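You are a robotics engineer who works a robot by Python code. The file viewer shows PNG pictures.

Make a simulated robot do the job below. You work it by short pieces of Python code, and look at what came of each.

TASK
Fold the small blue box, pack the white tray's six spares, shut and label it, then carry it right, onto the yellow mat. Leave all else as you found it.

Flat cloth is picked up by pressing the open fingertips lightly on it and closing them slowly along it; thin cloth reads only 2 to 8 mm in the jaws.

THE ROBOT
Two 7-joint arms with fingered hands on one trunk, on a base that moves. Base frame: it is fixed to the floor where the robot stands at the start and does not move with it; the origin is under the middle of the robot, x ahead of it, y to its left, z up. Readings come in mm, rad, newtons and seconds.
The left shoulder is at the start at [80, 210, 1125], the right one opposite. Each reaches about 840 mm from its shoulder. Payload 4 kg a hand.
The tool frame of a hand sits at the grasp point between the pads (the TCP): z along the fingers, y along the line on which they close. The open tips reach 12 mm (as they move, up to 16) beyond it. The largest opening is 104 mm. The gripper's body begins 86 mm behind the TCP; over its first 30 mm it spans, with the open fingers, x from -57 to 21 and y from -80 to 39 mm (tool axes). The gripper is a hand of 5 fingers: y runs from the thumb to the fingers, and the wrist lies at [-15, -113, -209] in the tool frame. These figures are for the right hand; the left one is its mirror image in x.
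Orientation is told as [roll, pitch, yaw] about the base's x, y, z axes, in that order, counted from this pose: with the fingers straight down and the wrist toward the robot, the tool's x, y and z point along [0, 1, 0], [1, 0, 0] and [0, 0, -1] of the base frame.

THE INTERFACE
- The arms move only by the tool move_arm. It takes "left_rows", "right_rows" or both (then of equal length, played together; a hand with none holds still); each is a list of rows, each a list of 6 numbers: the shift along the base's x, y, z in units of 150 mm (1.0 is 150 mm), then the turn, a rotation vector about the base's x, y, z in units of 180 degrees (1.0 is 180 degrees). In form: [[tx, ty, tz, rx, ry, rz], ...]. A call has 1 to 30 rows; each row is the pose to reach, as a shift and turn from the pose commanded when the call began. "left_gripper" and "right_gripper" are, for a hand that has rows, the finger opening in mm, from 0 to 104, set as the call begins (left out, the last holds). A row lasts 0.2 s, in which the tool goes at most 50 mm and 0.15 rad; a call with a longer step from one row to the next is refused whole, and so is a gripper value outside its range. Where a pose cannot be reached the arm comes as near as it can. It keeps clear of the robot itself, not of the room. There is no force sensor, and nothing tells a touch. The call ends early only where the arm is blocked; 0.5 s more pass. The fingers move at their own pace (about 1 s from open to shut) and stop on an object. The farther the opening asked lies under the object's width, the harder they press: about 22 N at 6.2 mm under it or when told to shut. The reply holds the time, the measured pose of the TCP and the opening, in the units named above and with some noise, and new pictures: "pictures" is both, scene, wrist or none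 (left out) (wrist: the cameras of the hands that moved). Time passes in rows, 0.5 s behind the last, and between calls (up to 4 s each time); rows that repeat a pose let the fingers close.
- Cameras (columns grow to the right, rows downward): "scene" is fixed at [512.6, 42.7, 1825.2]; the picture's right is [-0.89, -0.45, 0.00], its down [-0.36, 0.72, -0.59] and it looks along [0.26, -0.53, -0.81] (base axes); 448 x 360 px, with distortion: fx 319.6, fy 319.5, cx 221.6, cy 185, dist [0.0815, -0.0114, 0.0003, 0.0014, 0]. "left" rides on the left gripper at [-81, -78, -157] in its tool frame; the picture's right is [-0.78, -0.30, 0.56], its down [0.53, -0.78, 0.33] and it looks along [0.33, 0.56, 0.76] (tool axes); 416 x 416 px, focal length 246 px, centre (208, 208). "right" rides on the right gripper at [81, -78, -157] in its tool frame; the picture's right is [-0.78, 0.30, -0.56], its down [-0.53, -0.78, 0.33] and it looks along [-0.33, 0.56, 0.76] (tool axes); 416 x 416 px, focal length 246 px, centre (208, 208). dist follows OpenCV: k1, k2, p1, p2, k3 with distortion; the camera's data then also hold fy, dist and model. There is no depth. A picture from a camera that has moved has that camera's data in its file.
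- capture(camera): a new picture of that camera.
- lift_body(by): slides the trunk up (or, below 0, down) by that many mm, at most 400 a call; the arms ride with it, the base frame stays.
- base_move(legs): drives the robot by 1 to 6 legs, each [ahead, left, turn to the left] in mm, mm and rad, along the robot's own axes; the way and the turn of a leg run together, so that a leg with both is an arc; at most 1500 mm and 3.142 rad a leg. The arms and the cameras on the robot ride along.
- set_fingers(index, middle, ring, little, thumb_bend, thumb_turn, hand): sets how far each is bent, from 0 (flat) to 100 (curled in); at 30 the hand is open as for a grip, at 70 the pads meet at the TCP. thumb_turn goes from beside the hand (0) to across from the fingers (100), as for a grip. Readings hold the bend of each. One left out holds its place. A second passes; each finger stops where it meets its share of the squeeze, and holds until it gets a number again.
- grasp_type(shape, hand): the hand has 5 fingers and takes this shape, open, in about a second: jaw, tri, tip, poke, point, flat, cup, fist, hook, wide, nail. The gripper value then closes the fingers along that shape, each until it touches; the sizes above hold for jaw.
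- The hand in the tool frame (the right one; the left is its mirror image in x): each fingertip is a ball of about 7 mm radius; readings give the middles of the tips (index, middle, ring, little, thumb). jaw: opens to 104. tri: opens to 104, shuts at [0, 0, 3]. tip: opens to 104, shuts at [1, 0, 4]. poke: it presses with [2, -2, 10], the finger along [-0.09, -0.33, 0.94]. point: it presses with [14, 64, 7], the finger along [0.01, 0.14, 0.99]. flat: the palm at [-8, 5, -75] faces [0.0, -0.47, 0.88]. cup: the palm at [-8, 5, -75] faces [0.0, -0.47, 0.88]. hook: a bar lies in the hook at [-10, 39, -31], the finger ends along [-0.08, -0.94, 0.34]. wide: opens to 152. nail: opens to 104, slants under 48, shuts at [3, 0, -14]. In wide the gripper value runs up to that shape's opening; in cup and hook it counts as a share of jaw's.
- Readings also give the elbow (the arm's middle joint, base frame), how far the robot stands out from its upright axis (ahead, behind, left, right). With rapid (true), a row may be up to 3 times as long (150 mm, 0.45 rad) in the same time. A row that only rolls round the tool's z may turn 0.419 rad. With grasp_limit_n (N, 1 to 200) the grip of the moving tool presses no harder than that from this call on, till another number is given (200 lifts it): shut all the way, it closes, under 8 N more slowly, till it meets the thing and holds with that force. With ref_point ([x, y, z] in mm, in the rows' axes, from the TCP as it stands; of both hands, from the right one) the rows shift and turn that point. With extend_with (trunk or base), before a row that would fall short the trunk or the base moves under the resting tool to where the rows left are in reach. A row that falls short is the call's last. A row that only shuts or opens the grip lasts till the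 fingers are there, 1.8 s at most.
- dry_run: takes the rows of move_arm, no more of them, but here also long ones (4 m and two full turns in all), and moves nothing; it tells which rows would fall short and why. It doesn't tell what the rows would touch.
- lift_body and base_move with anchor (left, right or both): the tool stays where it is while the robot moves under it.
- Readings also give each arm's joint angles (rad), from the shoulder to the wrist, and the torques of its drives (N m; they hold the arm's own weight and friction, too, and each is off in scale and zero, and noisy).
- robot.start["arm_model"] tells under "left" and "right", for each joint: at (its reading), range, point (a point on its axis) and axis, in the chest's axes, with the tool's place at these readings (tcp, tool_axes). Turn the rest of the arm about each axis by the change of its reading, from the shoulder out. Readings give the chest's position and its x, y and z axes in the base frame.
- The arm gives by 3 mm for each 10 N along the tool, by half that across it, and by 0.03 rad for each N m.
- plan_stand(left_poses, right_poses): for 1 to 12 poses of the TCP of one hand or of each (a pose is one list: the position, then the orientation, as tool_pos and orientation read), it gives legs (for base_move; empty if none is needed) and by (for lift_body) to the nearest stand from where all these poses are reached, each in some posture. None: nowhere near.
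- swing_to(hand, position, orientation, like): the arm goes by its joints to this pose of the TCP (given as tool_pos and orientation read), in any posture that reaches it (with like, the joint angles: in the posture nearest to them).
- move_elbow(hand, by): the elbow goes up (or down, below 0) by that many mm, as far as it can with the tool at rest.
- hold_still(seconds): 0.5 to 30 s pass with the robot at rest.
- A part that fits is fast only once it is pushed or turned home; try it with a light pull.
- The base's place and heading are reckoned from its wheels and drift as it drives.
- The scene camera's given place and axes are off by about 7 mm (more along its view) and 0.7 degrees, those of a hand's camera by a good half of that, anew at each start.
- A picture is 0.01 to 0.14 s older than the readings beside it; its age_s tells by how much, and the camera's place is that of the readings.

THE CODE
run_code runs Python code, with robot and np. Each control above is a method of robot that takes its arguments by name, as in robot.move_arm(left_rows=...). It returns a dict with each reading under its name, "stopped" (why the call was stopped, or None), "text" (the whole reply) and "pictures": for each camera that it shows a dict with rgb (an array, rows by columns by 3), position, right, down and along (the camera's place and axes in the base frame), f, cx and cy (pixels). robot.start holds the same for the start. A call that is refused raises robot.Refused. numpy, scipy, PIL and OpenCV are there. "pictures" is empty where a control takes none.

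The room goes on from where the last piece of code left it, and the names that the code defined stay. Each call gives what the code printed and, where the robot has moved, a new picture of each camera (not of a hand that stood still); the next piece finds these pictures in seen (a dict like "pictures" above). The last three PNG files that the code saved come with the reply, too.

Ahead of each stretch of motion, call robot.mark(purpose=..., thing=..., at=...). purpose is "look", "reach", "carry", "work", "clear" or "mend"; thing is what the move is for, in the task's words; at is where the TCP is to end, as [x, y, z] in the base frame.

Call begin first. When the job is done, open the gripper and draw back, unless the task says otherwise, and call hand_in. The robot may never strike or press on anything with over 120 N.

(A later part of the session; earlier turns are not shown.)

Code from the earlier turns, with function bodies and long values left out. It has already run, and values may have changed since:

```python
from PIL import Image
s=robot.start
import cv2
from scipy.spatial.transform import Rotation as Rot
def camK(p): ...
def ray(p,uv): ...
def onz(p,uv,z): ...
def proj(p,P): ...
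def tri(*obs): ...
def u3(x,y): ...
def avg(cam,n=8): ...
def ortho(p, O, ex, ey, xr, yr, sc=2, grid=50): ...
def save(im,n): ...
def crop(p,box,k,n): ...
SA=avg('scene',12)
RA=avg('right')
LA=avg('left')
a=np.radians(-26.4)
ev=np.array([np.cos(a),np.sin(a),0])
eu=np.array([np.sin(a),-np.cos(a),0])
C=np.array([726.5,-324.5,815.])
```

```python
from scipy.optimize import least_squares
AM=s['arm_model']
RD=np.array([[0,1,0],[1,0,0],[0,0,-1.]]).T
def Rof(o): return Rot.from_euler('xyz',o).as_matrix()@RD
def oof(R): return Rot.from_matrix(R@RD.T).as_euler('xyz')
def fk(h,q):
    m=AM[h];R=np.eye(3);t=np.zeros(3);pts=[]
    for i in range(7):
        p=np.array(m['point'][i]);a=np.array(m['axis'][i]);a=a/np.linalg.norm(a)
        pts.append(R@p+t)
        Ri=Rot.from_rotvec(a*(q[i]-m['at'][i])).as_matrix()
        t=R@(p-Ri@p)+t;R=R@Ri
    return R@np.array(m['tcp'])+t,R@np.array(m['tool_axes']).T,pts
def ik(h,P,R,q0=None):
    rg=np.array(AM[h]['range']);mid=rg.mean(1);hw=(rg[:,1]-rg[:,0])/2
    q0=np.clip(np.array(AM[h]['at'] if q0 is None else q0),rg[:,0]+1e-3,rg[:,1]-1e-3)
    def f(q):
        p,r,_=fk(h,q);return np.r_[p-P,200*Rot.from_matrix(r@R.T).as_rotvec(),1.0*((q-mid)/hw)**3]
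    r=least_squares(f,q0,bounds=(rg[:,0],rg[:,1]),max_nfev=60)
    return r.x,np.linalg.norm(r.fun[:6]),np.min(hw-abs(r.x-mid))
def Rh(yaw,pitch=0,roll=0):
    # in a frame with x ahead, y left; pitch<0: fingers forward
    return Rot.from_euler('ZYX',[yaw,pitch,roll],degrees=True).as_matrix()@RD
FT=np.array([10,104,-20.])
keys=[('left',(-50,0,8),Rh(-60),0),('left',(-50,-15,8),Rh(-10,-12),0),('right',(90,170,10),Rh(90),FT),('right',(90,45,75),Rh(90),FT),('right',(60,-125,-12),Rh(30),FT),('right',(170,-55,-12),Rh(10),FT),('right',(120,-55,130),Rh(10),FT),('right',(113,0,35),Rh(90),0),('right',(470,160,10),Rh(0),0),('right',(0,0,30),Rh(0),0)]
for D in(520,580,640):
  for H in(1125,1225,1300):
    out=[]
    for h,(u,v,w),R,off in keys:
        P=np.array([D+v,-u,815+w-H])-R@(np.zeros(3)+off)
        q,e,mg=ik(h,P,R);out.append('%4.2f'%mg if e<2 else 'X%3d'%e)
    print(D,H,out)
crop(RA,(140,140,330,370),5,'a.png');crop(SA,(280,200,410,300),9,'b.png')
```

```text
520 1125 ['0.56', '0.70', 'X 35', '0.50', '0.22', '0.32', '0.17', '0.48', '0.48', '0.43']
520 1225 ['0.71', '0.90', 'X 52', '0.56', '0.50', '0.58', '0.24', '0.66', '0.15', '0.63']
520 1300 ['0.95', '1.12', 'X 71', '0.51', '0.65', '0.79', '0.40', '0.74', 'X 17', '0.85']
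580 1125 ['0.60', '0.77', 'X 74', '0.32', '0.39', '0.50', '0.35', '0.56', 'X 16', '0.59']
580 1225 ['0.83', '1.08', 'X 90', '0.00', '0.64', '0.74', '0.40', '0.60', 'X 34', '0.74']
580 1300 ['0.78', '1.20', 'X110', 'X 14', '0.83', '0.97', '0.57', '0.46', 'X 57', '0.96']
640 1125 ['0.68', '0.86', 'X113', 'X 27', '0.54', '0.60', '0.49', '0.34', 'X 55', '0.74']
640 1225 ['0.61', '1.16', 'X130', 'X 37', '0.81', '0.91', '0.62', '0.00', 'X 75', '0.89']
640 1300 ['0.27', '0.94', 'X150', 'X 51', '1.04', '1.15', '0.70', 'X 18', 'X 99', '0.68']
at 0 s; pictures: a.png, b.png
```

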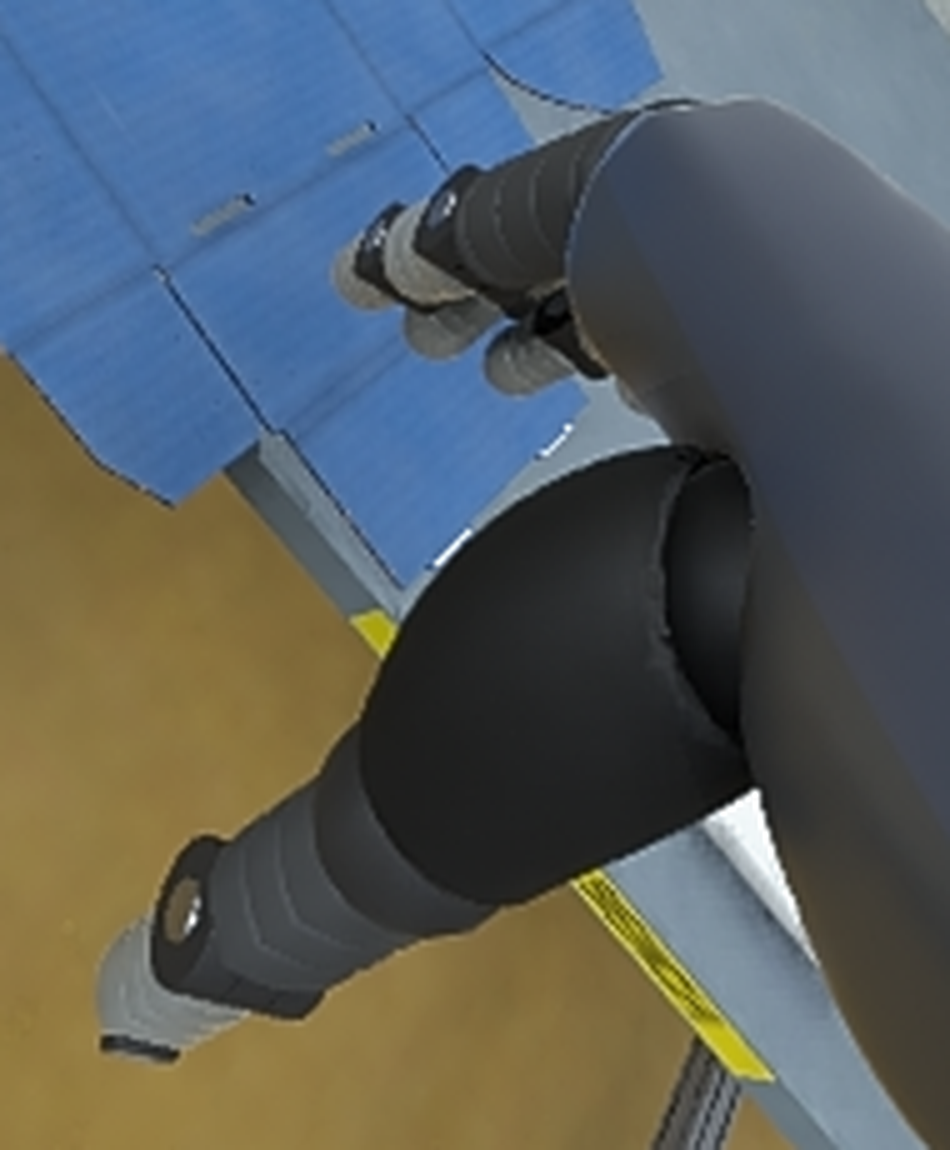

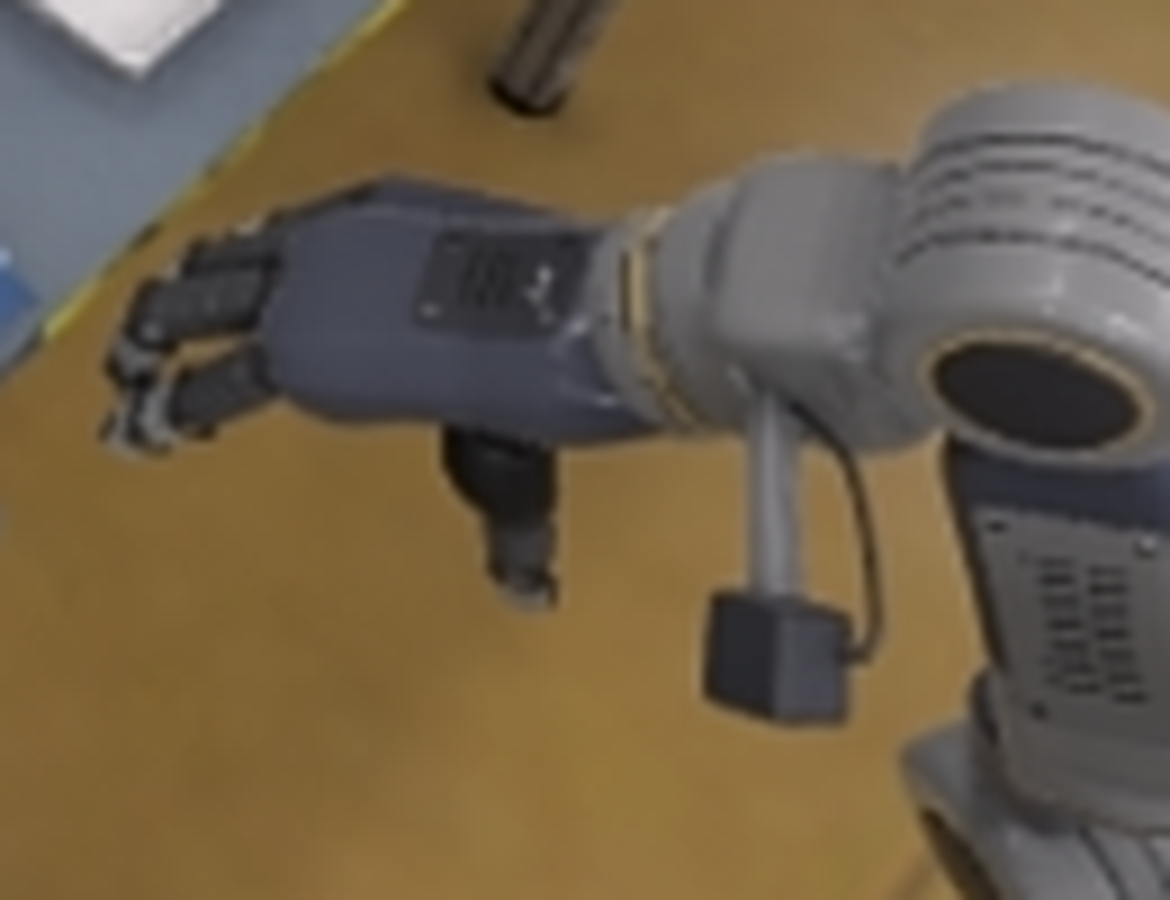

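```python
def Rw(yaw,pitch=0,lean=0,side=0):
    # yaw/pitch of the hand, then lean (wrist toward the robot, about u), side (wrist toward the right, about v)
    return Rot.from_euler('x',side,degrees=True).as_matrix()@Rot.from_euler('y',-lean,degrees=True).as_matrix()@Rh(yaw,pitch)
keys=[('left',(-50,0,8),Rh(-60),0),('left',(-50,55,8),Rh(-10),0),('right',(90,180,12),Rw(90,0,20),FT),('right',(90,35,100),Rw(90,0,20),FT),('right',(160,95,40),Rw(85,0,10),FT),('right',(60,-125,-12),Rh(40),FT),('right',(170,-55,-12),Rh(10),FT),('right',(120,-55,130),Rh(10),FT),('right',(50,-55,80),Rh(30),FT),('right',(113,0,35),Rh(90),0),('right',(590,175,10),Rh(-30),0),('right',(0,0,30),Rh(0),0)]
for D in(460,490,520):
  for H in(1125,1200,1275):
    out=[]
    for h,(u,v,w),R,off in keys:
        P=np.array([D+v,-u,815+w-H])-R@(np.zeros(3)+off)
        q,e,mg=ik(h,P,R);out.append('%4.2f'%mg if e<2 else 'X%3d'%e)
    print(D,H,out)
for a_,b_ in [((20,1130),(1300,990))]: pass
E1=onz(SA,u3(563,990),813);E2=onz(SA,u3(1234,352),813);E3=onz(RA,u3(5,10),813);E4=onz(RA,u3(577,680),813)
print(E1,E2,np.degrees(np.arctan2((E2-E1)[0],-(E2-E1)[1])),E3,E4,np.degrees(np.arctan2((E4-E3)[0],-(E4-E3)[1])))
```

```text
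460 1125 ['0.48', '0.47', '0.72', '0.65', '0.60', '0.14', '0.16', 'X  7', '0.10', '0.52', '0.46', '0.36']
460 1200 ['0.63', '0.71', '0.55', '0.65', '0.68', '0.36', '0.38', '0.02', '0.21', '0.55', '0.25', '0.46']
460 1275 ['0.81', '0.95', '0.18', '0.73', '0.65', '0.52', '0.58', '0.19', '0.40', '0.64', 'X 11', '0.71']
490 1125 ['0.50', '0.52', '0.46', '0.68', '0.58', '0.21', '0.24', '0.06', '0.20', '0.45', '0.10', '0.42']
490 1200 ['0.63', '0.75', '0.20', '0.68', '0.68', '0.41', '0.44', '0.11', '0.30', '0.57', 'X  9', '0.51']
490 1275 ['0.84', '0.98', 'X 13', '0.75', '0.57', '0.61', '0.68', '0.26', '0.47', '0.66', 'X 30', '0.74']
520 1125 ['0.56', '0.60', '0.00', '0.68', '0.58', '0.29', '0.32', '0.17', '0.30', '0.48', 'X 15', '0.43']
520 1200 ['0.71', '0.80', 'X 13', '0.74', '0.57', '0.48', '0.51', '0.21', '0.39', '0.57', 'X 28', '0.56']
520 1275 ['0.87', '1.02', 'X 32', '0.81', '0.27', '0.72', '0.74', '0.34', '0.55', '0.73', 'X 49', '0.78']
[ 697.8 -104.7  813. ] [  251.5 -1328.7   813. ] -20.03613821900368 [724.7 -24.1 813. ] [ 573.3 -451.9  813. ] -19.485263922296824
at 0 s; pictures: none, as the robot has not moved
```

```python
robot.mark(purpose="reach",thing="small blue box",at=[775,-320,1075])
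r=robot.base_move(legs=[[244,-101,-0.347]])
print(r['text'])
r=robot.lift_body(by=75)
print(r['text'])
```

```text
time_s: 2.6
left_tool_pos: [775.2, -312.8, 1002.4]
left_orientation: [0.001, 0.002, -0.346]
left_finger_gap: 103.7
left_shape: jaw
left_bend: [30.0, 30.0, 30.0, 30.0, 30.0, 97.0]
left_fingertips: [[-5.4, 58.2, 3.1], [11.2, 58.6, 4.3], [28.7, 59.6, -0.3], [42.6, 56.9, -20.0], [0.2, -58.5, 2.7]]
left_joint angles: [-0.367, 1.066, -0.084, 1.426, -0.19, -1.89, 0.314]
left_joint torques: [-0.06, 12.48, -0.24, 3.91, -0.14, 0.91, -0.01]
left_elbow: [561.1, -130.7, 963.4]
right_tool_pos: [509.1, -655.9, 1014.1]
right_orientation: [0.003, 0.003, -0.344]
right_finger_gap: 103.6
right_shape: jaw
right_bend: [30.0, 30.0, 30.0, 30.0, 30.0, 97.0]
right_fingertips: [[5.7, 58.0, 2.8], [-10.6, 58.1, 3.9], [-28.4, 59.0, -0.4], [-43.1, 56.8, -19.2], [-0.8, -59.1, 2.0]]
right_joint angles: [1.019, 1.021, -0.429, 1.843, 0.855, -2.016, 0.017]
right_joint torques: [0.04, 12.98, 2.62, 0.51, 0.03, 0.92, 0.08]
right_elbow: [270.3, -603.0, 955.1]
trunk travel left (down, up): [-500.0, 340.0]
robot x, y, heading: [222.7, -139.6, -0.347]
stands out: [654.0, 270.0, 292.0, 495.0]
chest position: [225.4, -139.5, 1124.6]
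chest axes: [[0.9408, -0.339, -0.0025], [0.339, 0.9408, 0.0013], [0.0019, -0.0021, 1.0]]
time_s: 4.1
left_tool_pos: [776.3, -313.2, 1076.8]
left_orientation: [0.001, 0.002, -0.346]
left_finger_gap: 103.7
left_shape: jaw
left_bend: [30.0, 30.0, 30.0, 30.0, 30.0, 97.0]
left_fingertips: [[-5.4, 58.2, 3.1], [11.2, 58.6, 4.3], [28.7, 59.6, -0.3], [42.6, 56.9, -20.0], [0.2, -58.5, 2.7]]
left_joint angles: [-0.365, 1.066, -0.086, 1.426, -0.19, -1.888, 0.314]
left_joint torques: [-0.02, 13.22, -0.14, 3.94, -0.12, 0.83, -0.04]
left_elbow: [563.2, -131.9, 1037.6]
right_tool_pos: [508.8, -656.4, 1087.4]
right_orientation: [0.003, 0.003, -0.344]
right_finger_gap: 103.6
right_shape: jaw
right_bend: [30.0, 30.0, 30.0, 30.0, 30.0, 97.0]
right_fingertips: [[5.7, 58.0, 2.8], [-10.6, 58.1, 3.9], [-28.4, 59.0, -0.4], [-43.1, 56.8, -19.2], [-0.8, -59.1, 2.0]]
right_joint angles: [1.018, 1.018, -0.428, 1.841, 0.853, -2.014, 0.016]
right_joint torques: [-0.12, 13.41, 2.83, 0.3, 0.16, 0.88, 0.1]
right_elbow: [269.4, -606.4, 1025.5]
trunk travel left (down, up): [-575.0, 265.0]
robot x, y, heading: [222.7, -139.6, -0.347]
stands out: [655.0, 270.0, 292.0, 494.0]
chest position: [225.5, -139.7, 1199.4]
chest axes: [[0.9408, -0.339, -0.0028], [0.339, 0.9408, 0.0013], [0.0021, -0.0022, 1.0]]
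at 4 s; pictures: scene, right, left
```

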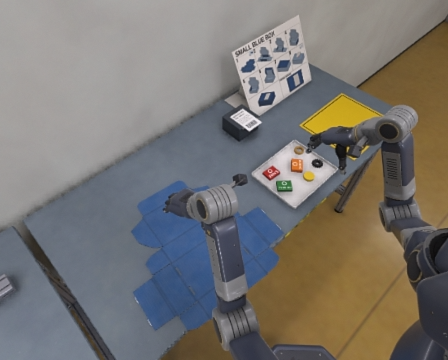

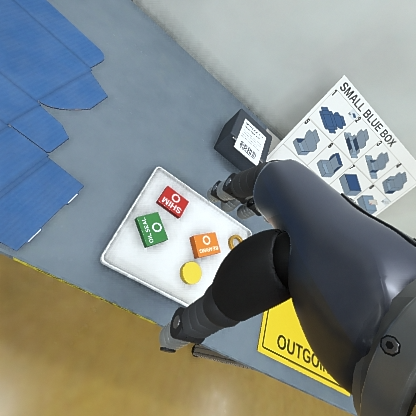

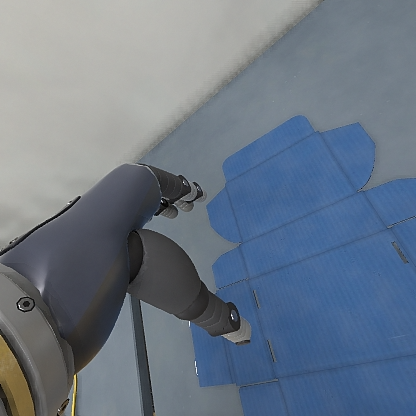

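```python
last=r
RB=avg('right');LB=avg('left');SB=avg('scene')
save(ortho(LB,C,eu,ev,(-300,300),(-180,380),2.2,50),'a.png')
save(ortho(RB,C,eu,ev,(-100,500),(-180,380),2.2,50),'b.png')
crop(RB,(265,65,416,225),8,'c.png')
```

```text
at 4 s; pictures: a.png, b.png, c.png
```

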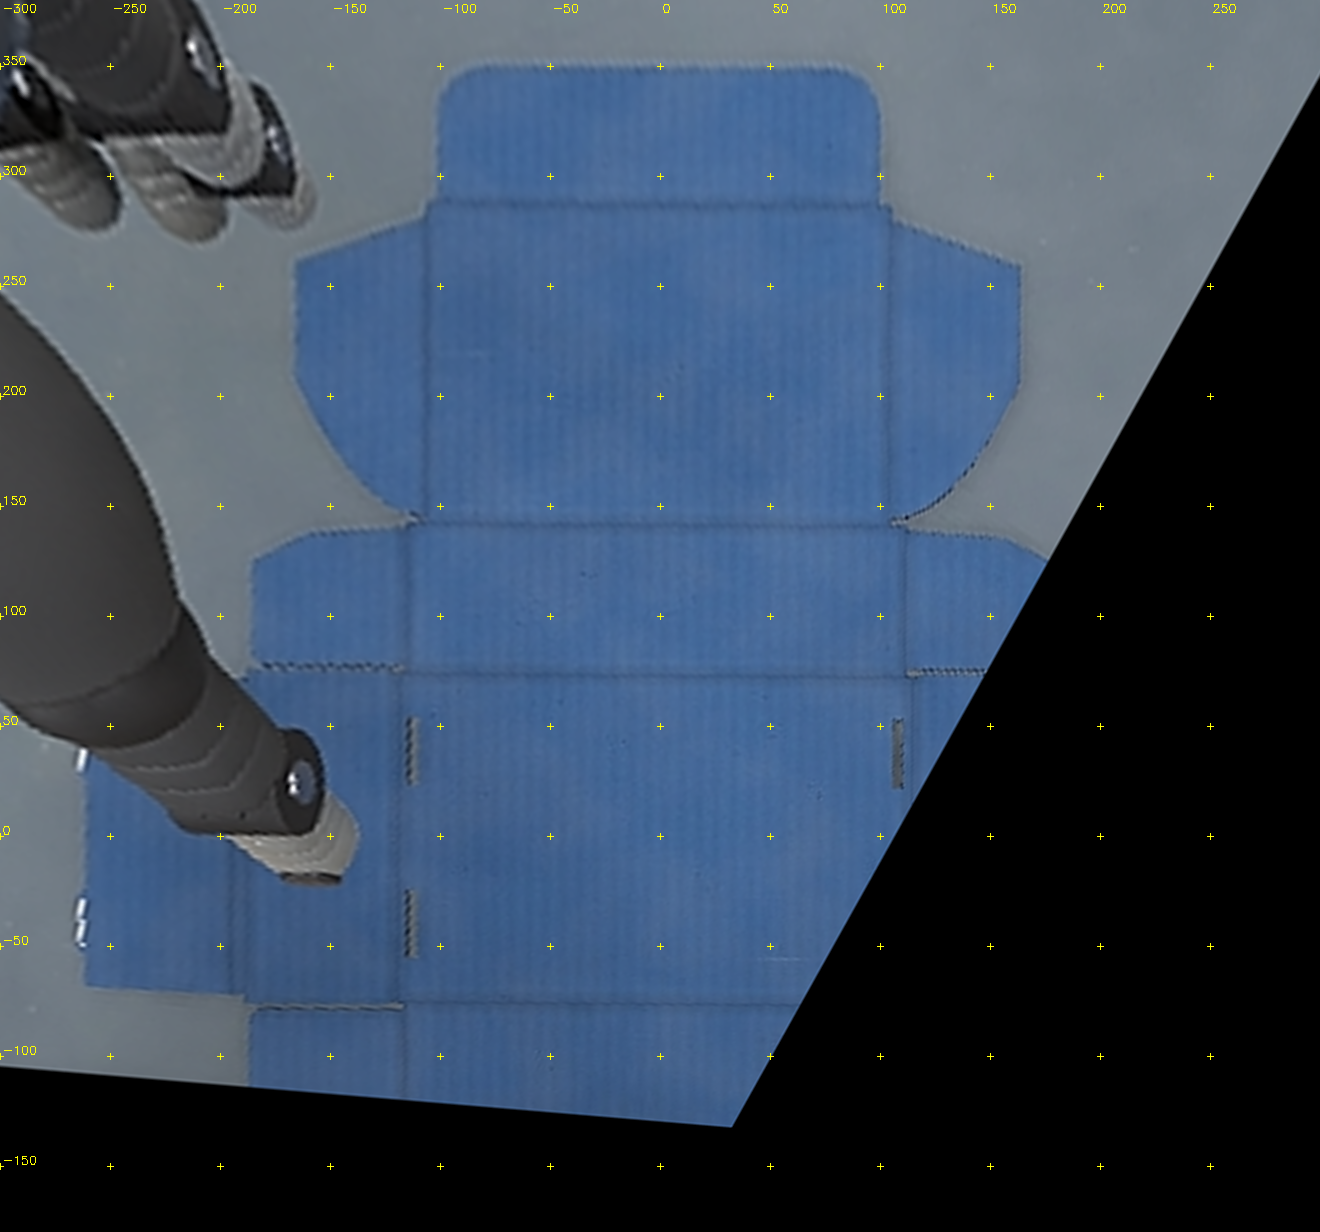

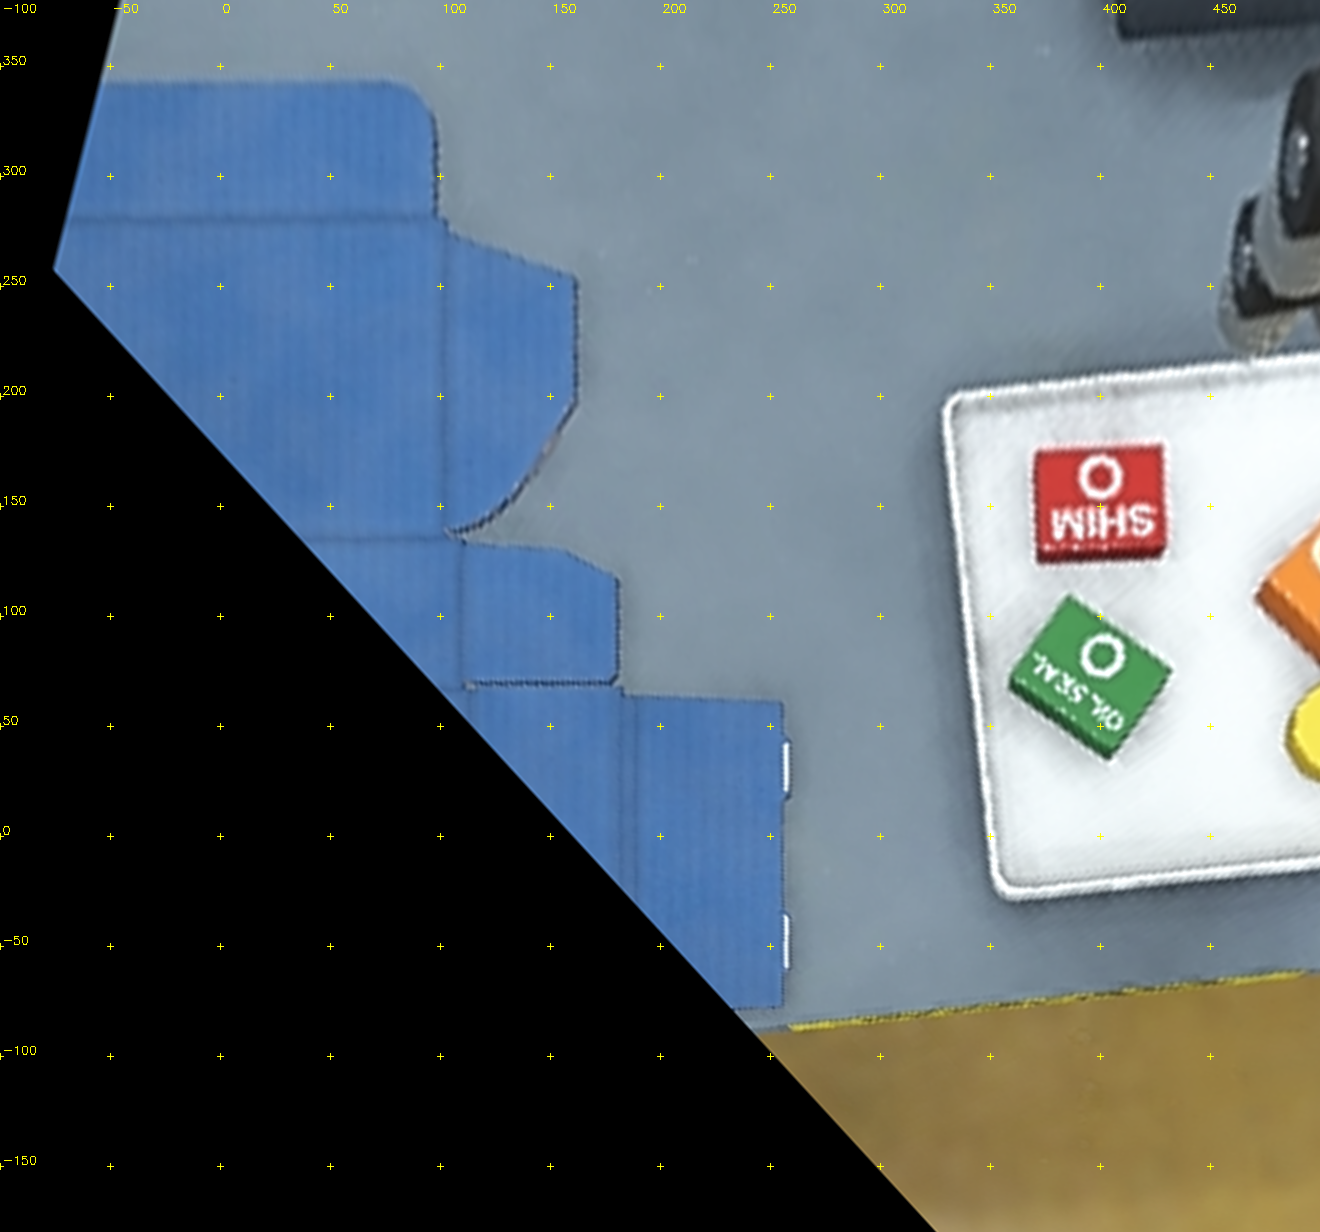

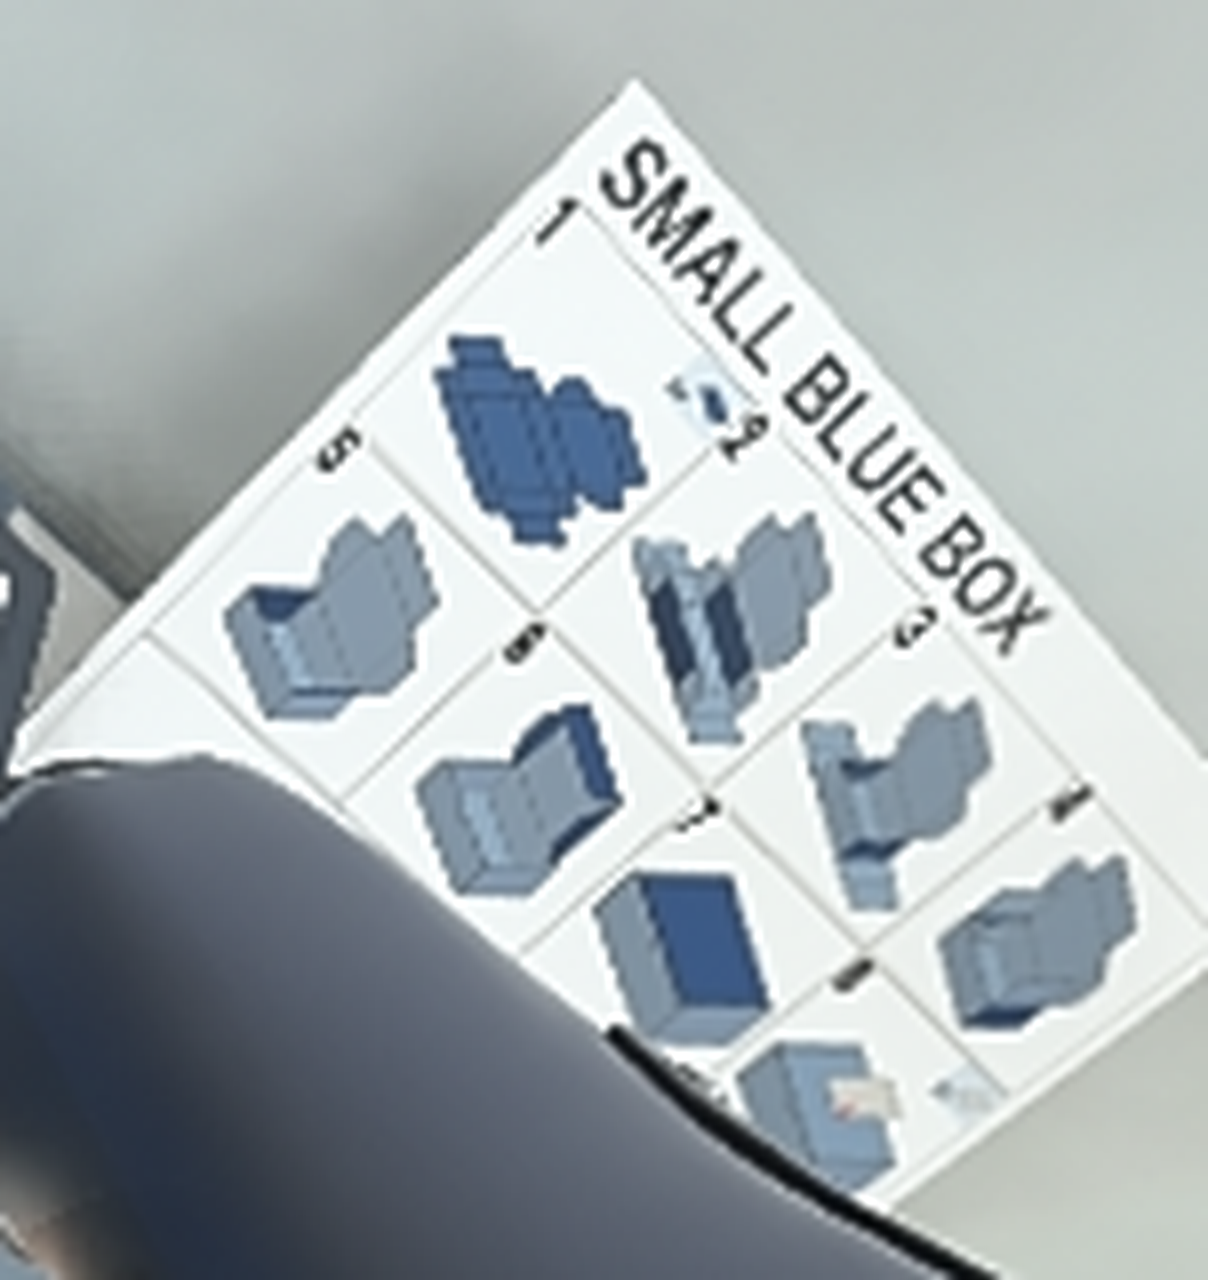

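```python
def op(p,px,py,x0=-300,y1=380,sc=2.2): return proj(p,C+eu*(px/sc+x0)+ev*(y1-py/sc))[0]
M0=dict(A=(110.5,39),B=(259,69),C=(105.5,289),D=(164.5,262),E=(113.5,143),F=(113.5,75),G=(105.5,144))
obs=[]
def add(p,cam,late,lst,**k):
    for n,sx,sy,px,py in lst: obs.append((p,cam,late,n,sx,sy,op(p,px,py,**k)))
add(SA,'scene',0,[('A',-1,1,414,746),('A',-1,-1,415,917),('A',1,1,899,743),('A',1,-1,900,915),('B',-1,1,88,681),('B',-1,-1,88,987),('B',1,1,1226,677),('B',1,-1,1227,982),('C',-1,1,425,197),('C',1,1,888,193),('D',-1,1,292,256),('D',1,1,1018,255),('E',-1,-1,410,1149),('E',1,-1,910,1144),('F',-1,1,407,667),('F',1,1,907,664),('F',-1,-1,408,997),('F',1,-1,908,994)])
add(RA,'right',0,[('A',-1,1,412,755),('A',-1,-1,412,927),('A',1,1,898,751),('A',1,-1,898,925),('B',-1,1,87,691),('B',-1,-1,89,996),('B',1,1,1229,685),('B',1,-1,1229,991),('C',-1,1,425,209),('C',1,1,888,204),('D',-1,1,294,269),('D',1,1,1019,261),('E',-1,-1,408,1157),('E',1,-1,907,1156),('F',-1,1,407,677),('F',1,1,906,672),('F',-1,-1,407,1008),('F',1,-1,908,1005)])
add(LA,'left',0,[('A',-1,1,562,529),('A',-1,-1,561,766),('B',-1,1,115,436),('B',-1,-1,115,854),('E',-1,-1,549,1077),('F',-1,1,555,424),('F',-1,-1,550,873),('G',-1,1,578,218)],y1=220,sc=3)
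add(LB,'left',1,[('A',-1,1,412,752),('A',-1,-1,411,923),('A',1,1,897,754),('B',-1,-1,85,986),('C',-1,1,427,203),('C',1,1,890,207),('D',-1,1,296,262),('D',1,1,1020,266),('F',-1,1,408,673),('F',1,1,906,677),('F',-1,-1,406,1002),('G',-1,1,425,522),('G',1,1,889,525)])
add(RB,'right',1,[('B',1,1,783,703),('B',1,-1,782,1005),('C',1,1,444,217),('D',1,1,577,277),('F',1,1,462,689),('G',1,1,444,539)],x0=-100)
def corr(p,e):
    q=dict(p);R=np.array([p['right'],p['down'],p['along']],float)
    q['position']=np.array(p['position'])+R.T@e[:3]
    R2=Rot.from_rotvec(np.radians(e[3:6])).as_matrix()@R
    q['right'],q['down'],q['along']=R2;return q
names=list(M0)
def res(x):
    E=dict(scene=x[0:6],right=x[6:12],left=x[12:18]);dr=x[18:21];b=x[21:25];dm=x[25:].reshape(-1,2)
    out=[]
    for p,cam,late,n,sx,sy,uv in obs:
        m=np.array(M0[n])+dm[names.index(n)]
        an=np.radians(b[3]);P=b[:3]+sx*m[0]*np.array([np.sin(an),-np.cos(an),0])+sy*m[1]*np.array([np.cos(an),np.sin(an),0])
        if not late and cam!='scene':
            c0=np.array([222,-140,0]);P=Rot.from_euler('z',dr[2],degrees=True).apply(P-c0)+c0+[dr[0],dr[1],0]
        out+=list((proj(corr(p,E[cam]),P)[0]-uv)/.4)
    return np.r_[out,x[0:3]/[4,4,7],x[3:6]/.5,x[6:9]/2.3,x[9:12]/.3,x[12:15]/2.3,x[15:18]/.3,dr/[4,4,.5],dm.ravel()/3]
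x0=np.r_[np.zeros(21),C,-26.4,np.zeros(14)]
so=least_squares(res,x0);x=so.x;sd=np.sqrt(np.diag(np.linalg.inv(so.jac.T@so.jac)))
np.set_printoptions(precision=2)
print(x[:6],x[6:12],x[12:18],x[18:21],x[21:25],sd[21:25],np.std(so.fun))
print({n:np.array(M0[n])+x[25:].reshape(-1,2)[i] for i,n in enumerate(names)})
CE=dict(scene=x[0:6],right=x[6:12],left=x[12:18])
ims=[]
for h,p in(('left',LB),('right',RB)):
    P=np.array(last[h+'_tool_pos'])+np.array(last[h+'_fingertips'])@Rof(last[h+'_orientation']).T
    im=cv2.resize(p['rgb'],None,fx=4,fy=4,interpolation=cv2.INTER_CUBIC);q=corr(p,CE[h])
    for X in P:
        uv=(proj(q,X)[0]+.5)*4-.5;d=np.linalg.norm(X-q['position'])
        cv2.circle(im,(int(uv[0]),int(uv[1])),int(4*7*246/d),(255,0,0),1)
    ims.append(im[640:1480,560:1120])
save(np.hstack(ims),'a.png')
```

```text
[-1.42  0.95 -4.62  0.23 -0.23 -0.36] [ 0.57 -1.44  2.47 -0.07  0.03 -0.26] [-0.05  1.61 -1.82  0.14  0.18 -0.05] [ 3.46 -3.87  0.08] [ 724.88 -318.95  815.12  -26.62] [1.83 1.86 2.3  0.18] 0.544788513074399
{'A': array([110.56,  39.14]), 'B': array([259.36,  68.98]), 'C': array([105.3 , 288.71]), 'D': array([165.06, 261.76]), 'E': array([113.85, 143.15]), 'F': array([113.68,  74.93]), 'G': array([105.61, 143.27])}
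at 4 s; pictures: a.png
```

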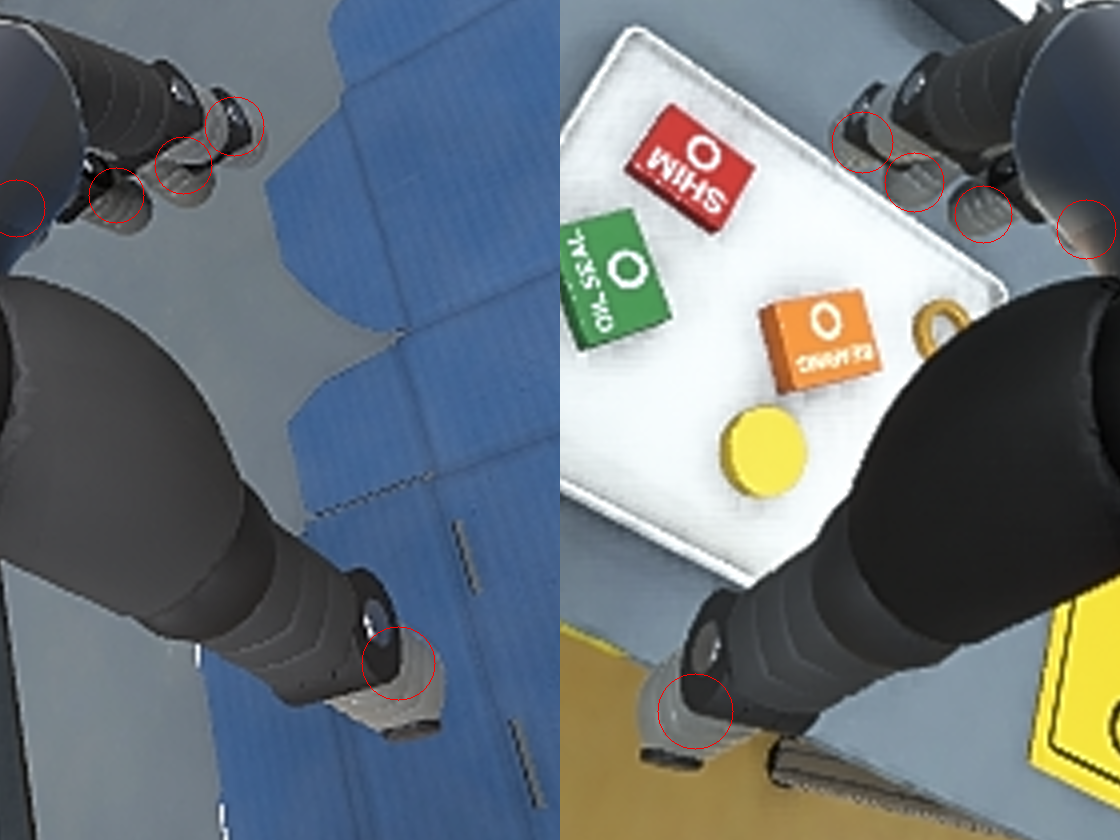

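```python
def tp(h,px,py): return np.array([((px-(560 if h=='right' else 0)+560)+.5)/4-.5,(py+640+.5)/4-.5])
tipobs=[('left',0,tp('left',236,138)),('left',1,tp('left',184,179)),('left',2,tp('left',122,205)),('right',0,tp('right',861,140)),('right',1,tp('right',912,183)),('right',2,tp('right',980,211))]
nailobs=[('left',tp('left',412,731)),('right',tp('right',672,759))]
CAMT={'right':dict(position=np.array([81,-78,-157.])),'left':dict(position=np.array([-81,-78,-157.]))}
def res2(x):
    E=dict(right=x[6:12],left=x[12:18]);out=[]
    for h,i,uv in tipobs:
        P=np.array(last[h+'_tool_pos'])+Rof(last[h+'_orientation'])@np.array(last[h+'_fingertips'][i])
        out+=list((proj(corr(LB if h=='left' else RB,E[h]),P)[0]-uv)/.8)
    for h,uv in nailobs:
        d=x[-3:]*([-1,1,1] if h=='left' else 1)
        P=np.array(last[h+'_tool_pos'])+Rof(last[h+'_orientation'])@(np.array(last[h+'_fingertips'][4])+d)
        out+=list((proj(corr(LB if h=='left' else RB,E[h]),P)[0]-uv)/.7)
    return np.r_[res(x[:-3]),out,(x[-3:]-[0,-6,8])/[1.5,6,6]]
so=least_squares(res2,np.r_[x,0,-6,8]);x2=so.x;sd=np.sqrt(np.diag(np.linalg.inv(so.jac.T@so.jac)))
print(x2[:6],x2[6:12],x2[12:18],x2[18:21],x2[21:25],sd[21:25],x2[-3:],np.std(so.fun))
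CE=dict(scene=x2[0:6],right=x2[6:12],left=x2[12:18])
def cam(c,n=4): return corr(avg(c,n),CE[c])
Sc=corr(SA,CE['scene']);Rc=corr(RB,CE['right']);Lc=corr(LB,CE['left'])
print(onz(Sc,u3(563,990),812.5),onz(Sc,u3(1234,352),812.5),onz(Rc,(13,258),812.5),onz(Rc,(160,321),812.5))
```

```text
[-2.04  0.28 -5.69  0.17 -0.27 -0.53] [ 1.41 -1.11  2.67 -0.02 -0.06 -0.42] [-0.17 -0.91 -1.74  0.12  0.14 -0.21] [ 3.31 -4.47  0.07] [ 726.35 -320.26  814.94  -26.79] [1.07 0.68 1.88 0.1 ] [-0.91 -7.32  1.08] 0.5939717577490174
[697.49 -99.67 812.5 ] [  237.8 -1318.7   812.5] [ 537.48 -519.89  812.5 ] [ 458.62 -746.8   812.5 ]
at 4 s; pictures: none, as the robot has not moved
```

```python
from scipy.spatial.transform import Slerp
from scipy.interpolate import PchipInterpolator
class Fr:
    def __init__(s,O,hd):
        s.O=np.array(O,float);s.hd=hd;s.Rz=Rot.from_euler('z',hd,degrees=True).as_matrix()
        s.ev=s.Rz[:,0];s.eu=-s.Rz[:,1];s.ew=s.Rz[:,2]
    def P(s,u,v=None,w=None):
        if v is None: u,v,w=u
        return s.O+u*s.eu+v*s.ev+w*s.ew
    def loc(s,P): d=np.array(P,float)-s.O;return np.stack([d@s.eu,d@s.ev,d@s.ew],-1)
    def R(s,*a,**k): return s.Rz@Rw(*a,**k)
    def pose(s,uvw,R=(0,),off=(0,0,0)):
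        Rm=s.R(*R);return (s.P(uvw)-Rm@np.array(off,float),Rm)
T=Fr([726.3,-320.3,815],-20.3);B=Fr([726.3,-320.3,815],-26.8)
st=dict(last)
def meas(h): return np.array(st[h+'_tool_pos'],float),Rof(st[h+'_orientation'])
cmd={h:meas(h) for h in('left','right')}
def tips(h,F=None):
    P,R=meas(h);X=P+np.array(st[h+'_fingertips'])@R.T;return (F or B).loc(X)
def upd(r):
    st.update({k:v for k,v in r.items() if k!='pictures'});return r
def show(hs=('left','right')):
    print('t',st['time_s'],'stopped',st['stopped'])
    for h in hs:
        P,R=meas(h);print(h,'tcp',B.loc(P).round(1),'err',(B.loc(P)-B.loc(cmd[h][0])).round(1),'rot',np.degrees(Rot.from_matrix(R@cmd[h][1].T).as_rotvec()).round(1),'gap',st[h+'_finger_gap'],'bend',st[h+'_bend'])
        print('  tips',tips(h).round(1).tolist());print('  q',st[h+'_joint angles'],'tau',st[h+'_joint torques'])
def dens(poses,n=None,v=40,wv=.13,ease=True):
    # smooth path through poses (first = start); returns rows without the start
    Ps=np.array([p[0] for p in poses]);Rs=Rot.from_matrix(np.array([p[1] for p in poses]))
    vs=np.broadcast_to(v,len(poses)-1)
    d=np.maximum(np.linalg.norm(np.diff(Ps,axis=0),axis=1)/vs,(Rs[1:]*Rs[:-1].inv()).magnitude()/wv)+1e-4
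    t=np.r_[0,np.cumsum(d)];f=PchipInterpolator(t,Ps);sl=Slerp(t,Rs)
    m=n or max(1,int(np.ceil(t[-1]-.01)))
    while True:
        ts=np.linspace(0,t[-1],m+1);X=f(ts);Q=sl(np.clip(ts,0,t[-1]))
        if np.linalg.norm(np.diff(X,axis=0),axis=1).max()<49 and (Q[1:]*Q[:-1].inv()).magnitude().max()<.148: break
        m+=1
    return [(X[i],Q[i].as_matrix()) for i in range(1,m+1)]
def path(h,*wp,**k): return dens([cmd[h],*wp],**k)
def rows(h,ps):
    P0,R0_=cmd[h];return [[float(a) for a in np.r_[(P-P0)/150,Rot.from_matrix(R@R0_.T).as_rotvec()/np.pi]] for P,R in ps]
def go(left=None,right=None,lg=None,rg=None,**k):
    D={h:list(p) for h,p in(('left',left),('right',right)) if p}
    n=max(map(len,D.values()))
    for h in D: D[h]+=[D[h][-1]]*(n-len(D[h]))
    for i in range(0,n,30):
        a={h+'_rows':rows(h,D[h][i:i+30]) for h in D}
        if i==0:
            if lg is not None:a['left_gripper']=lg
            if rg is not None:a['right_gripper']=rg
        r=upd(robot.move_arm(**a,**k))
        if r['stopped']:
            print('STOPPED',r['text']);
            for h in D: cmd[h]=meas(h)
            raise RuntimeError(r['stopped'])
        for h in D: cmd[h]=D[h][i:i+30][-1]
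    return r
def dry(left=None,right=None):
    for h,p in(('left',left),('right',right)):
        if p:
            p=p if len(p)<=30 else [p[int(i)] for i in np.linspace(0,len(p)-1,30)]
            print(h,len(p),robot.dry_run(**{h+'_rows':rows(h,p)})['text'])
def mark(purpose,thing,P): robot.mark(purpose=purpose,thing=thing,at=[round(float(a),1) for a in P])
Lp=B.pose((-35,-19,32),(0,))
B2=Fr(T.P(0,-63,0),-20.3)
Rp=B2.pose((225,190,45),(90,0,15),FT)
pr=path('right',Rp);pl=path('left',Lp,n=len(pr))
dry(pl,pr)
mark('reach','small blue box',Lp[0])
upd(robot.grasp_type(shape='flat',hand='right'))
go(pl,pr,lg=80)
show();print(st['left_fingertips'],st['right_fingertips'],st['right_shape'])
```

```text
left 13 every row is in reach
left fingertips at the last pose, as now bent (base frame): [[772.0, -310.0, 845.0], [780.0, -295.0, 844.0], [789.0, -280.0, 848.0], [793.0, -266.0, 867.0], [670.0, -252.0, 846.0]]
right 13 right hand would fall short: row 13 (row 13: joint 4 at its end (1 is at the shoulder); short by 17.0 mm and 0.07 rad; the last pose is in reach with the trunk moved by -150.0 mm; with extend_with the robot looks for a place from which the rows are in reach)
right fingertips at the last pose, as now bent (base frame): [[760.0, -620.0, 841.0], [776.0, -625.0, 845.0], [791.0, -630.0, 853.0], [799.0, -635.0, 875.0], [725.0, -732.0, 843.0]]
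t 9.1 stopped None
left tcp [-36.  -23.   33.3] err [-1.  -4.   1.3] rot [ 0.1 -0.2  0.2] gap 80.9 bend [39.0, 39.0, 39.0, 42.0, 39.0, 99.0]
  tips [[-30.5, 23.3, 29.4], [-47.0, 23.8, 29.1], [-62.6, 24.8, 33.5], [-78.4, 21.6, 46.3], [-36.2, -70.9, 30.5]]
  q [-0.333, 0.377, -0.112, 1.637, -0.162, -1.395, 0.311] tau [-0.24, 8.08, -0.18, 6.04, -0.23, 0.89, 0.01]
right tcp [314.6 168.5  40.3] err [ 3.8 -9.6 12. ] rot [ 0.7  0.3 -4.3] gap 0.0 bend [2.0, 0.0, 0.0, 3.0, 70.0, 0.0]
  tips [[222.5, 149.3, 58.2], [209.1, 170.6, 62.5], [216.6, 190.2, 72.8], [241.1, 209.9, 86.2], [259.2, 116.0, 76.6]]
  q [0.428, 1.323, -0.635, 0.042, 1.337, -1.407, -2.114] tau [0.01, 19.93, 0.02, 2.57, 1.41, -0.29, 0.12]
[[-5.7, 46.3, 4.0], [10.8, 46.8, 4.3], [26.4, 47.9, -0.1], [42.3, 44.8, -12.8], [0.4, -47.9, 2.7]] [[10.9, 92.9, -20.4], [-11.3, 105.5, -19.0], [-32.5, 97.4, -24.3], [-54.1, 72.2, -32.8], [39.8, 57.7, -47.2]] flat
at 9 s; pictures: scene, right, left
```

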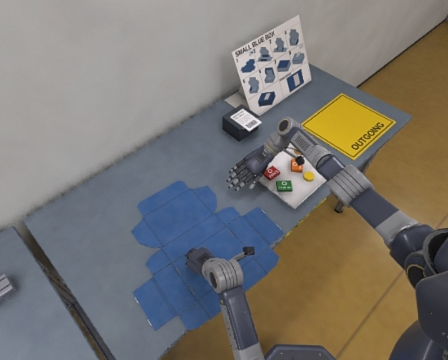

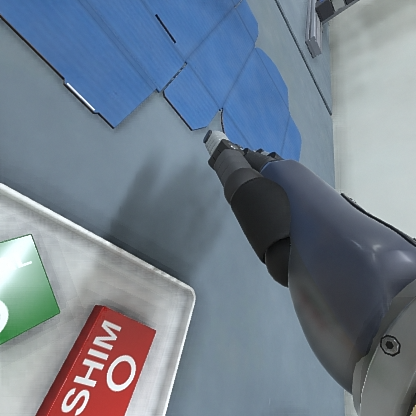

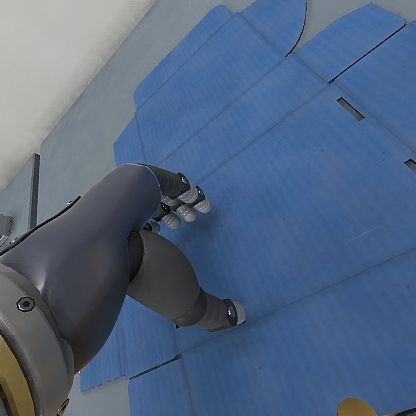

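```python
print(st['text'])
print(robot.dry_run(right_rows=[[0,0,0,0,0,0]],)['text'])
print(robot.dry_run(left_rows=[[0,0,0,0,0,0]],)['text'])
print(B.P(tips('left')[0]),B.P(tips('right')[0]))
def panels(a=None):
    # polygons of the blank in the box frame (u,v,w), with fold angles in degrees
    a={**dict(F=0,K=0,L=0,LF=0,FR=0,FL=0,KR=0,KL=0,SR=0,SL=0,IR=0,IL=0,LR=0,LL=0),**(a or {})}
    def H(p,ax,an):
        M=np.eye(4);M[:3,:3]=Rot.from_rotvec(np.array(ax,float)*np.radians(an)).as_matrix();M[:3,3]=np.array(p)-M[:3,:3]@np.array(p,float);return M
    out={}
    def put(n,M,pts): out[n]=(np.c_[np.array(pts,float),np.zeros(len(pts)),np.ones(len(pts))]@M.T)[:,:3]
    I=np.eye(4);put('base',I,[(-116.5,-75),(116.5,-75),(116.5,75),(-116.5,75)])
    F=H((0,-75,0),(-1,0,0),a['F']);put('F',F,[(-113.7,-75),(113.7,-75),(113.7,-143),(-113.7,-143)])
    K=H((0,75,0),(1,0,0),a['K']);put('K',K,[(-113.7,75),(113.7,75),(113.7,143.3),(-113.7,143.3)])
    L=K@H((0,143.3,0),(1,0,0),a['L']);put('L',L,[(-105.5,143.3),(105.5,143.3),(105.5,288.7),(-105.5,288.7)])
    put('LF',L@H((0,288.7,0),(1,0,0),a['LF']),[(-101,288.7),(101,288.7),(100,335),(95,346),(83,351),(-83,351),(-95,346),(-100,335)])
    for g,n in((1,'R'),(-1,'L')):
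        m=lambda pts:[(g*x,y) for x,y in pts]
        put('F'+n,F@H((g*113.7,0,0),(0,-g,0),a['F'+n]),m([(113.7,-77),(184,-77),(184,-127),(160,-138),(113.7,-141)]))
        put('K'+n,K@H((g*113.7,0,0),(0,-g,0),a['K'+n]),m([(113.7,77),(184,77),(184,127),(160,138),(113.7,141)]))
        S=H((g*116.5,0,0),(0,-g,0),a['S'+n]);put('S'+n,S,m([(116.5,-75.5),(186,-75.5),(186,75.5),(116.5,75.5)]))
        J=S@H((g*186,0,0),(0,-g,0),a['I'+n]/2)@H((g*193,0,0),(0,-g,0),a['I'+n]/2)
        put('I'+n,J,m([(193,-72),(259.3,-69),(259.3,69),(193,72)]))
        put('L'+n,L@H((g*105.5,0,0),(0,-g,0),a['L'+n]),m([(105.5,145),(120,151),(135,163),(150,182),(165,208),(165,262),(105.5,283)]))
        for k in(1,-1): put('slot%s%d'%(n,k),I,m([(108,k*24),(113,k*24),(113,k*54),(108,k*54)]))
    return out
def over(p,a=None,F=None,k=3,box=None,pts=(),only=None):
    F=F or B;im=cv2.resize(p['rgb'],None,fx=k,fy=k,interpolation=cv2.INTER_CUBIC);K_,d,R,o=camK(p)
    for n,pg in panels(a).items():
        if only is not None and n not in only and n[:4] not in only: continue
        for i in range(len(pg)):
            X=np.array([F.P(q) for q in np.linspace(pg[i],pg[(i+1)%len(pg)],8)])
            X=X[(X-o)@R[2]>20]
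            if len(X)>1:
                uv=(proj(p,X)+.5)*k-.5
                if abs(uv).max()<2e4: cv2.polylines(im,[(uv*16).astype(np.int32)],False,(255,255,0),1,cv2.LINE_AA,4)
    for q in pts:
        uv=(proj(p,F.P(q))[0]+.5)*k-.5;cv2.circle(im,(int(uv[0]),int(uv[1])),4,(255,0,0),1)
    if box: im=im[box[1]*k:box[3]*k,box[0]*k:box[2]*k]
    return im
Lc=cam('left');Rc=cam('right')
save(over(Lc,pts=tips('left')),'a.png');save(over(Rc,pts=tips('right')),'b.png')
```

```text
time_s: 9.1
left_tool_pos: [722.0, -277.8, 848.3]
left_orientation: [0.002, -0.002, -0.464]
left_finger_gap: 80.9
left_shape: jaw
left_bend: [39.0, 39.0, 39.0, 42.0, 39.0, 99.0]
left_fingertips: [[-5.7, 46.3, 4.0], [10.8, 46.8, 4.3], [26.4, 47.9, -0.1], [42.3, 44.8, -12.8], [0.4, -47.9, 2.7]]
left_joint angles: [-0.333, 0.377, -0.112, 1.637, -0.162, -1.395, 0.311]
left_joint torques: [-0.24, 8.08, -0.18, 6.04, -0.23, 0.89, 0.01]
left_elbow: [440.1, -22.6, 913.2]
right_tool_pos: [734.9, -677.1, 855.3]
right_orientation: [-0.252, -0.009, 1.142]
right_finger_gap: 0.0
right_shape: flat
right_bend: [2.0, 0.0, 0.0, 3.0, 70.0, 0.0]
right_fingertips: [[10.9, 92.9, -20.4], [-11.3, 105.5, -19.0], [-32.5, 97.4, -24.3], [-54.1, 72.2, -32.8], [39.8, 57.7, -47.2]]
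right_joint angles: [0.428, 1.323, -0.635, 0.042, 1.337, -1.407, -2.114]
right_joint torques: [0.01, 19.93, 0.02, 2.57, 1.41, -0.29, 0.12]
right_elbow: [427.2, -570.8, 1109.5]
right hand out of reach, approached as far as the arm can: row 13 (row 13: joint 4 at its end (1 is at the shoulder); short by 16.0 mm and 0.07 rad)
left joints allow a turn about the tool's z of: [3.142, -2.618]
right joints allow a turn about the tool's z of: [3.665, 0.0]
trunk travel left (down, up): [-575.0, 265.0]
robot x, y, heading: [222.7, -139.6, -0.347]
stands out: [722.0, 270.0, 291.0, 506.0]
chest position: [225.6, -139.8, 1200.1]
chest axes: [[0.9408, -0.3389, -0.0031], [0.3389, 0.9408, 0.0009], [0.0026, -0.0019, 1.0]]
every row is in reach
right fingertips at the last pose, as now bent (base frame): [[757.0, -584.0, 874.0], [782.0, -581.0, 878.0], [797.0, -597.0, 889.0], [803.0, -627.0, 903.0], [710.0, -602.0, 892.0]]
every row is in reach
left fingertips at the last pose, as now bent (base frame): [[761.0, -304.0, 844.0], [769.0, -290.0, 844.0], [777.0, -276.0, 848.0], [782.0, -261.0, 861.0], [680.0, -257.0, 845.0]]
[ 760.86 -303.61  844.38] [ 759.23 -586.25  873.17]
at 9 s; pictures: scene, a.png, b.png
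```

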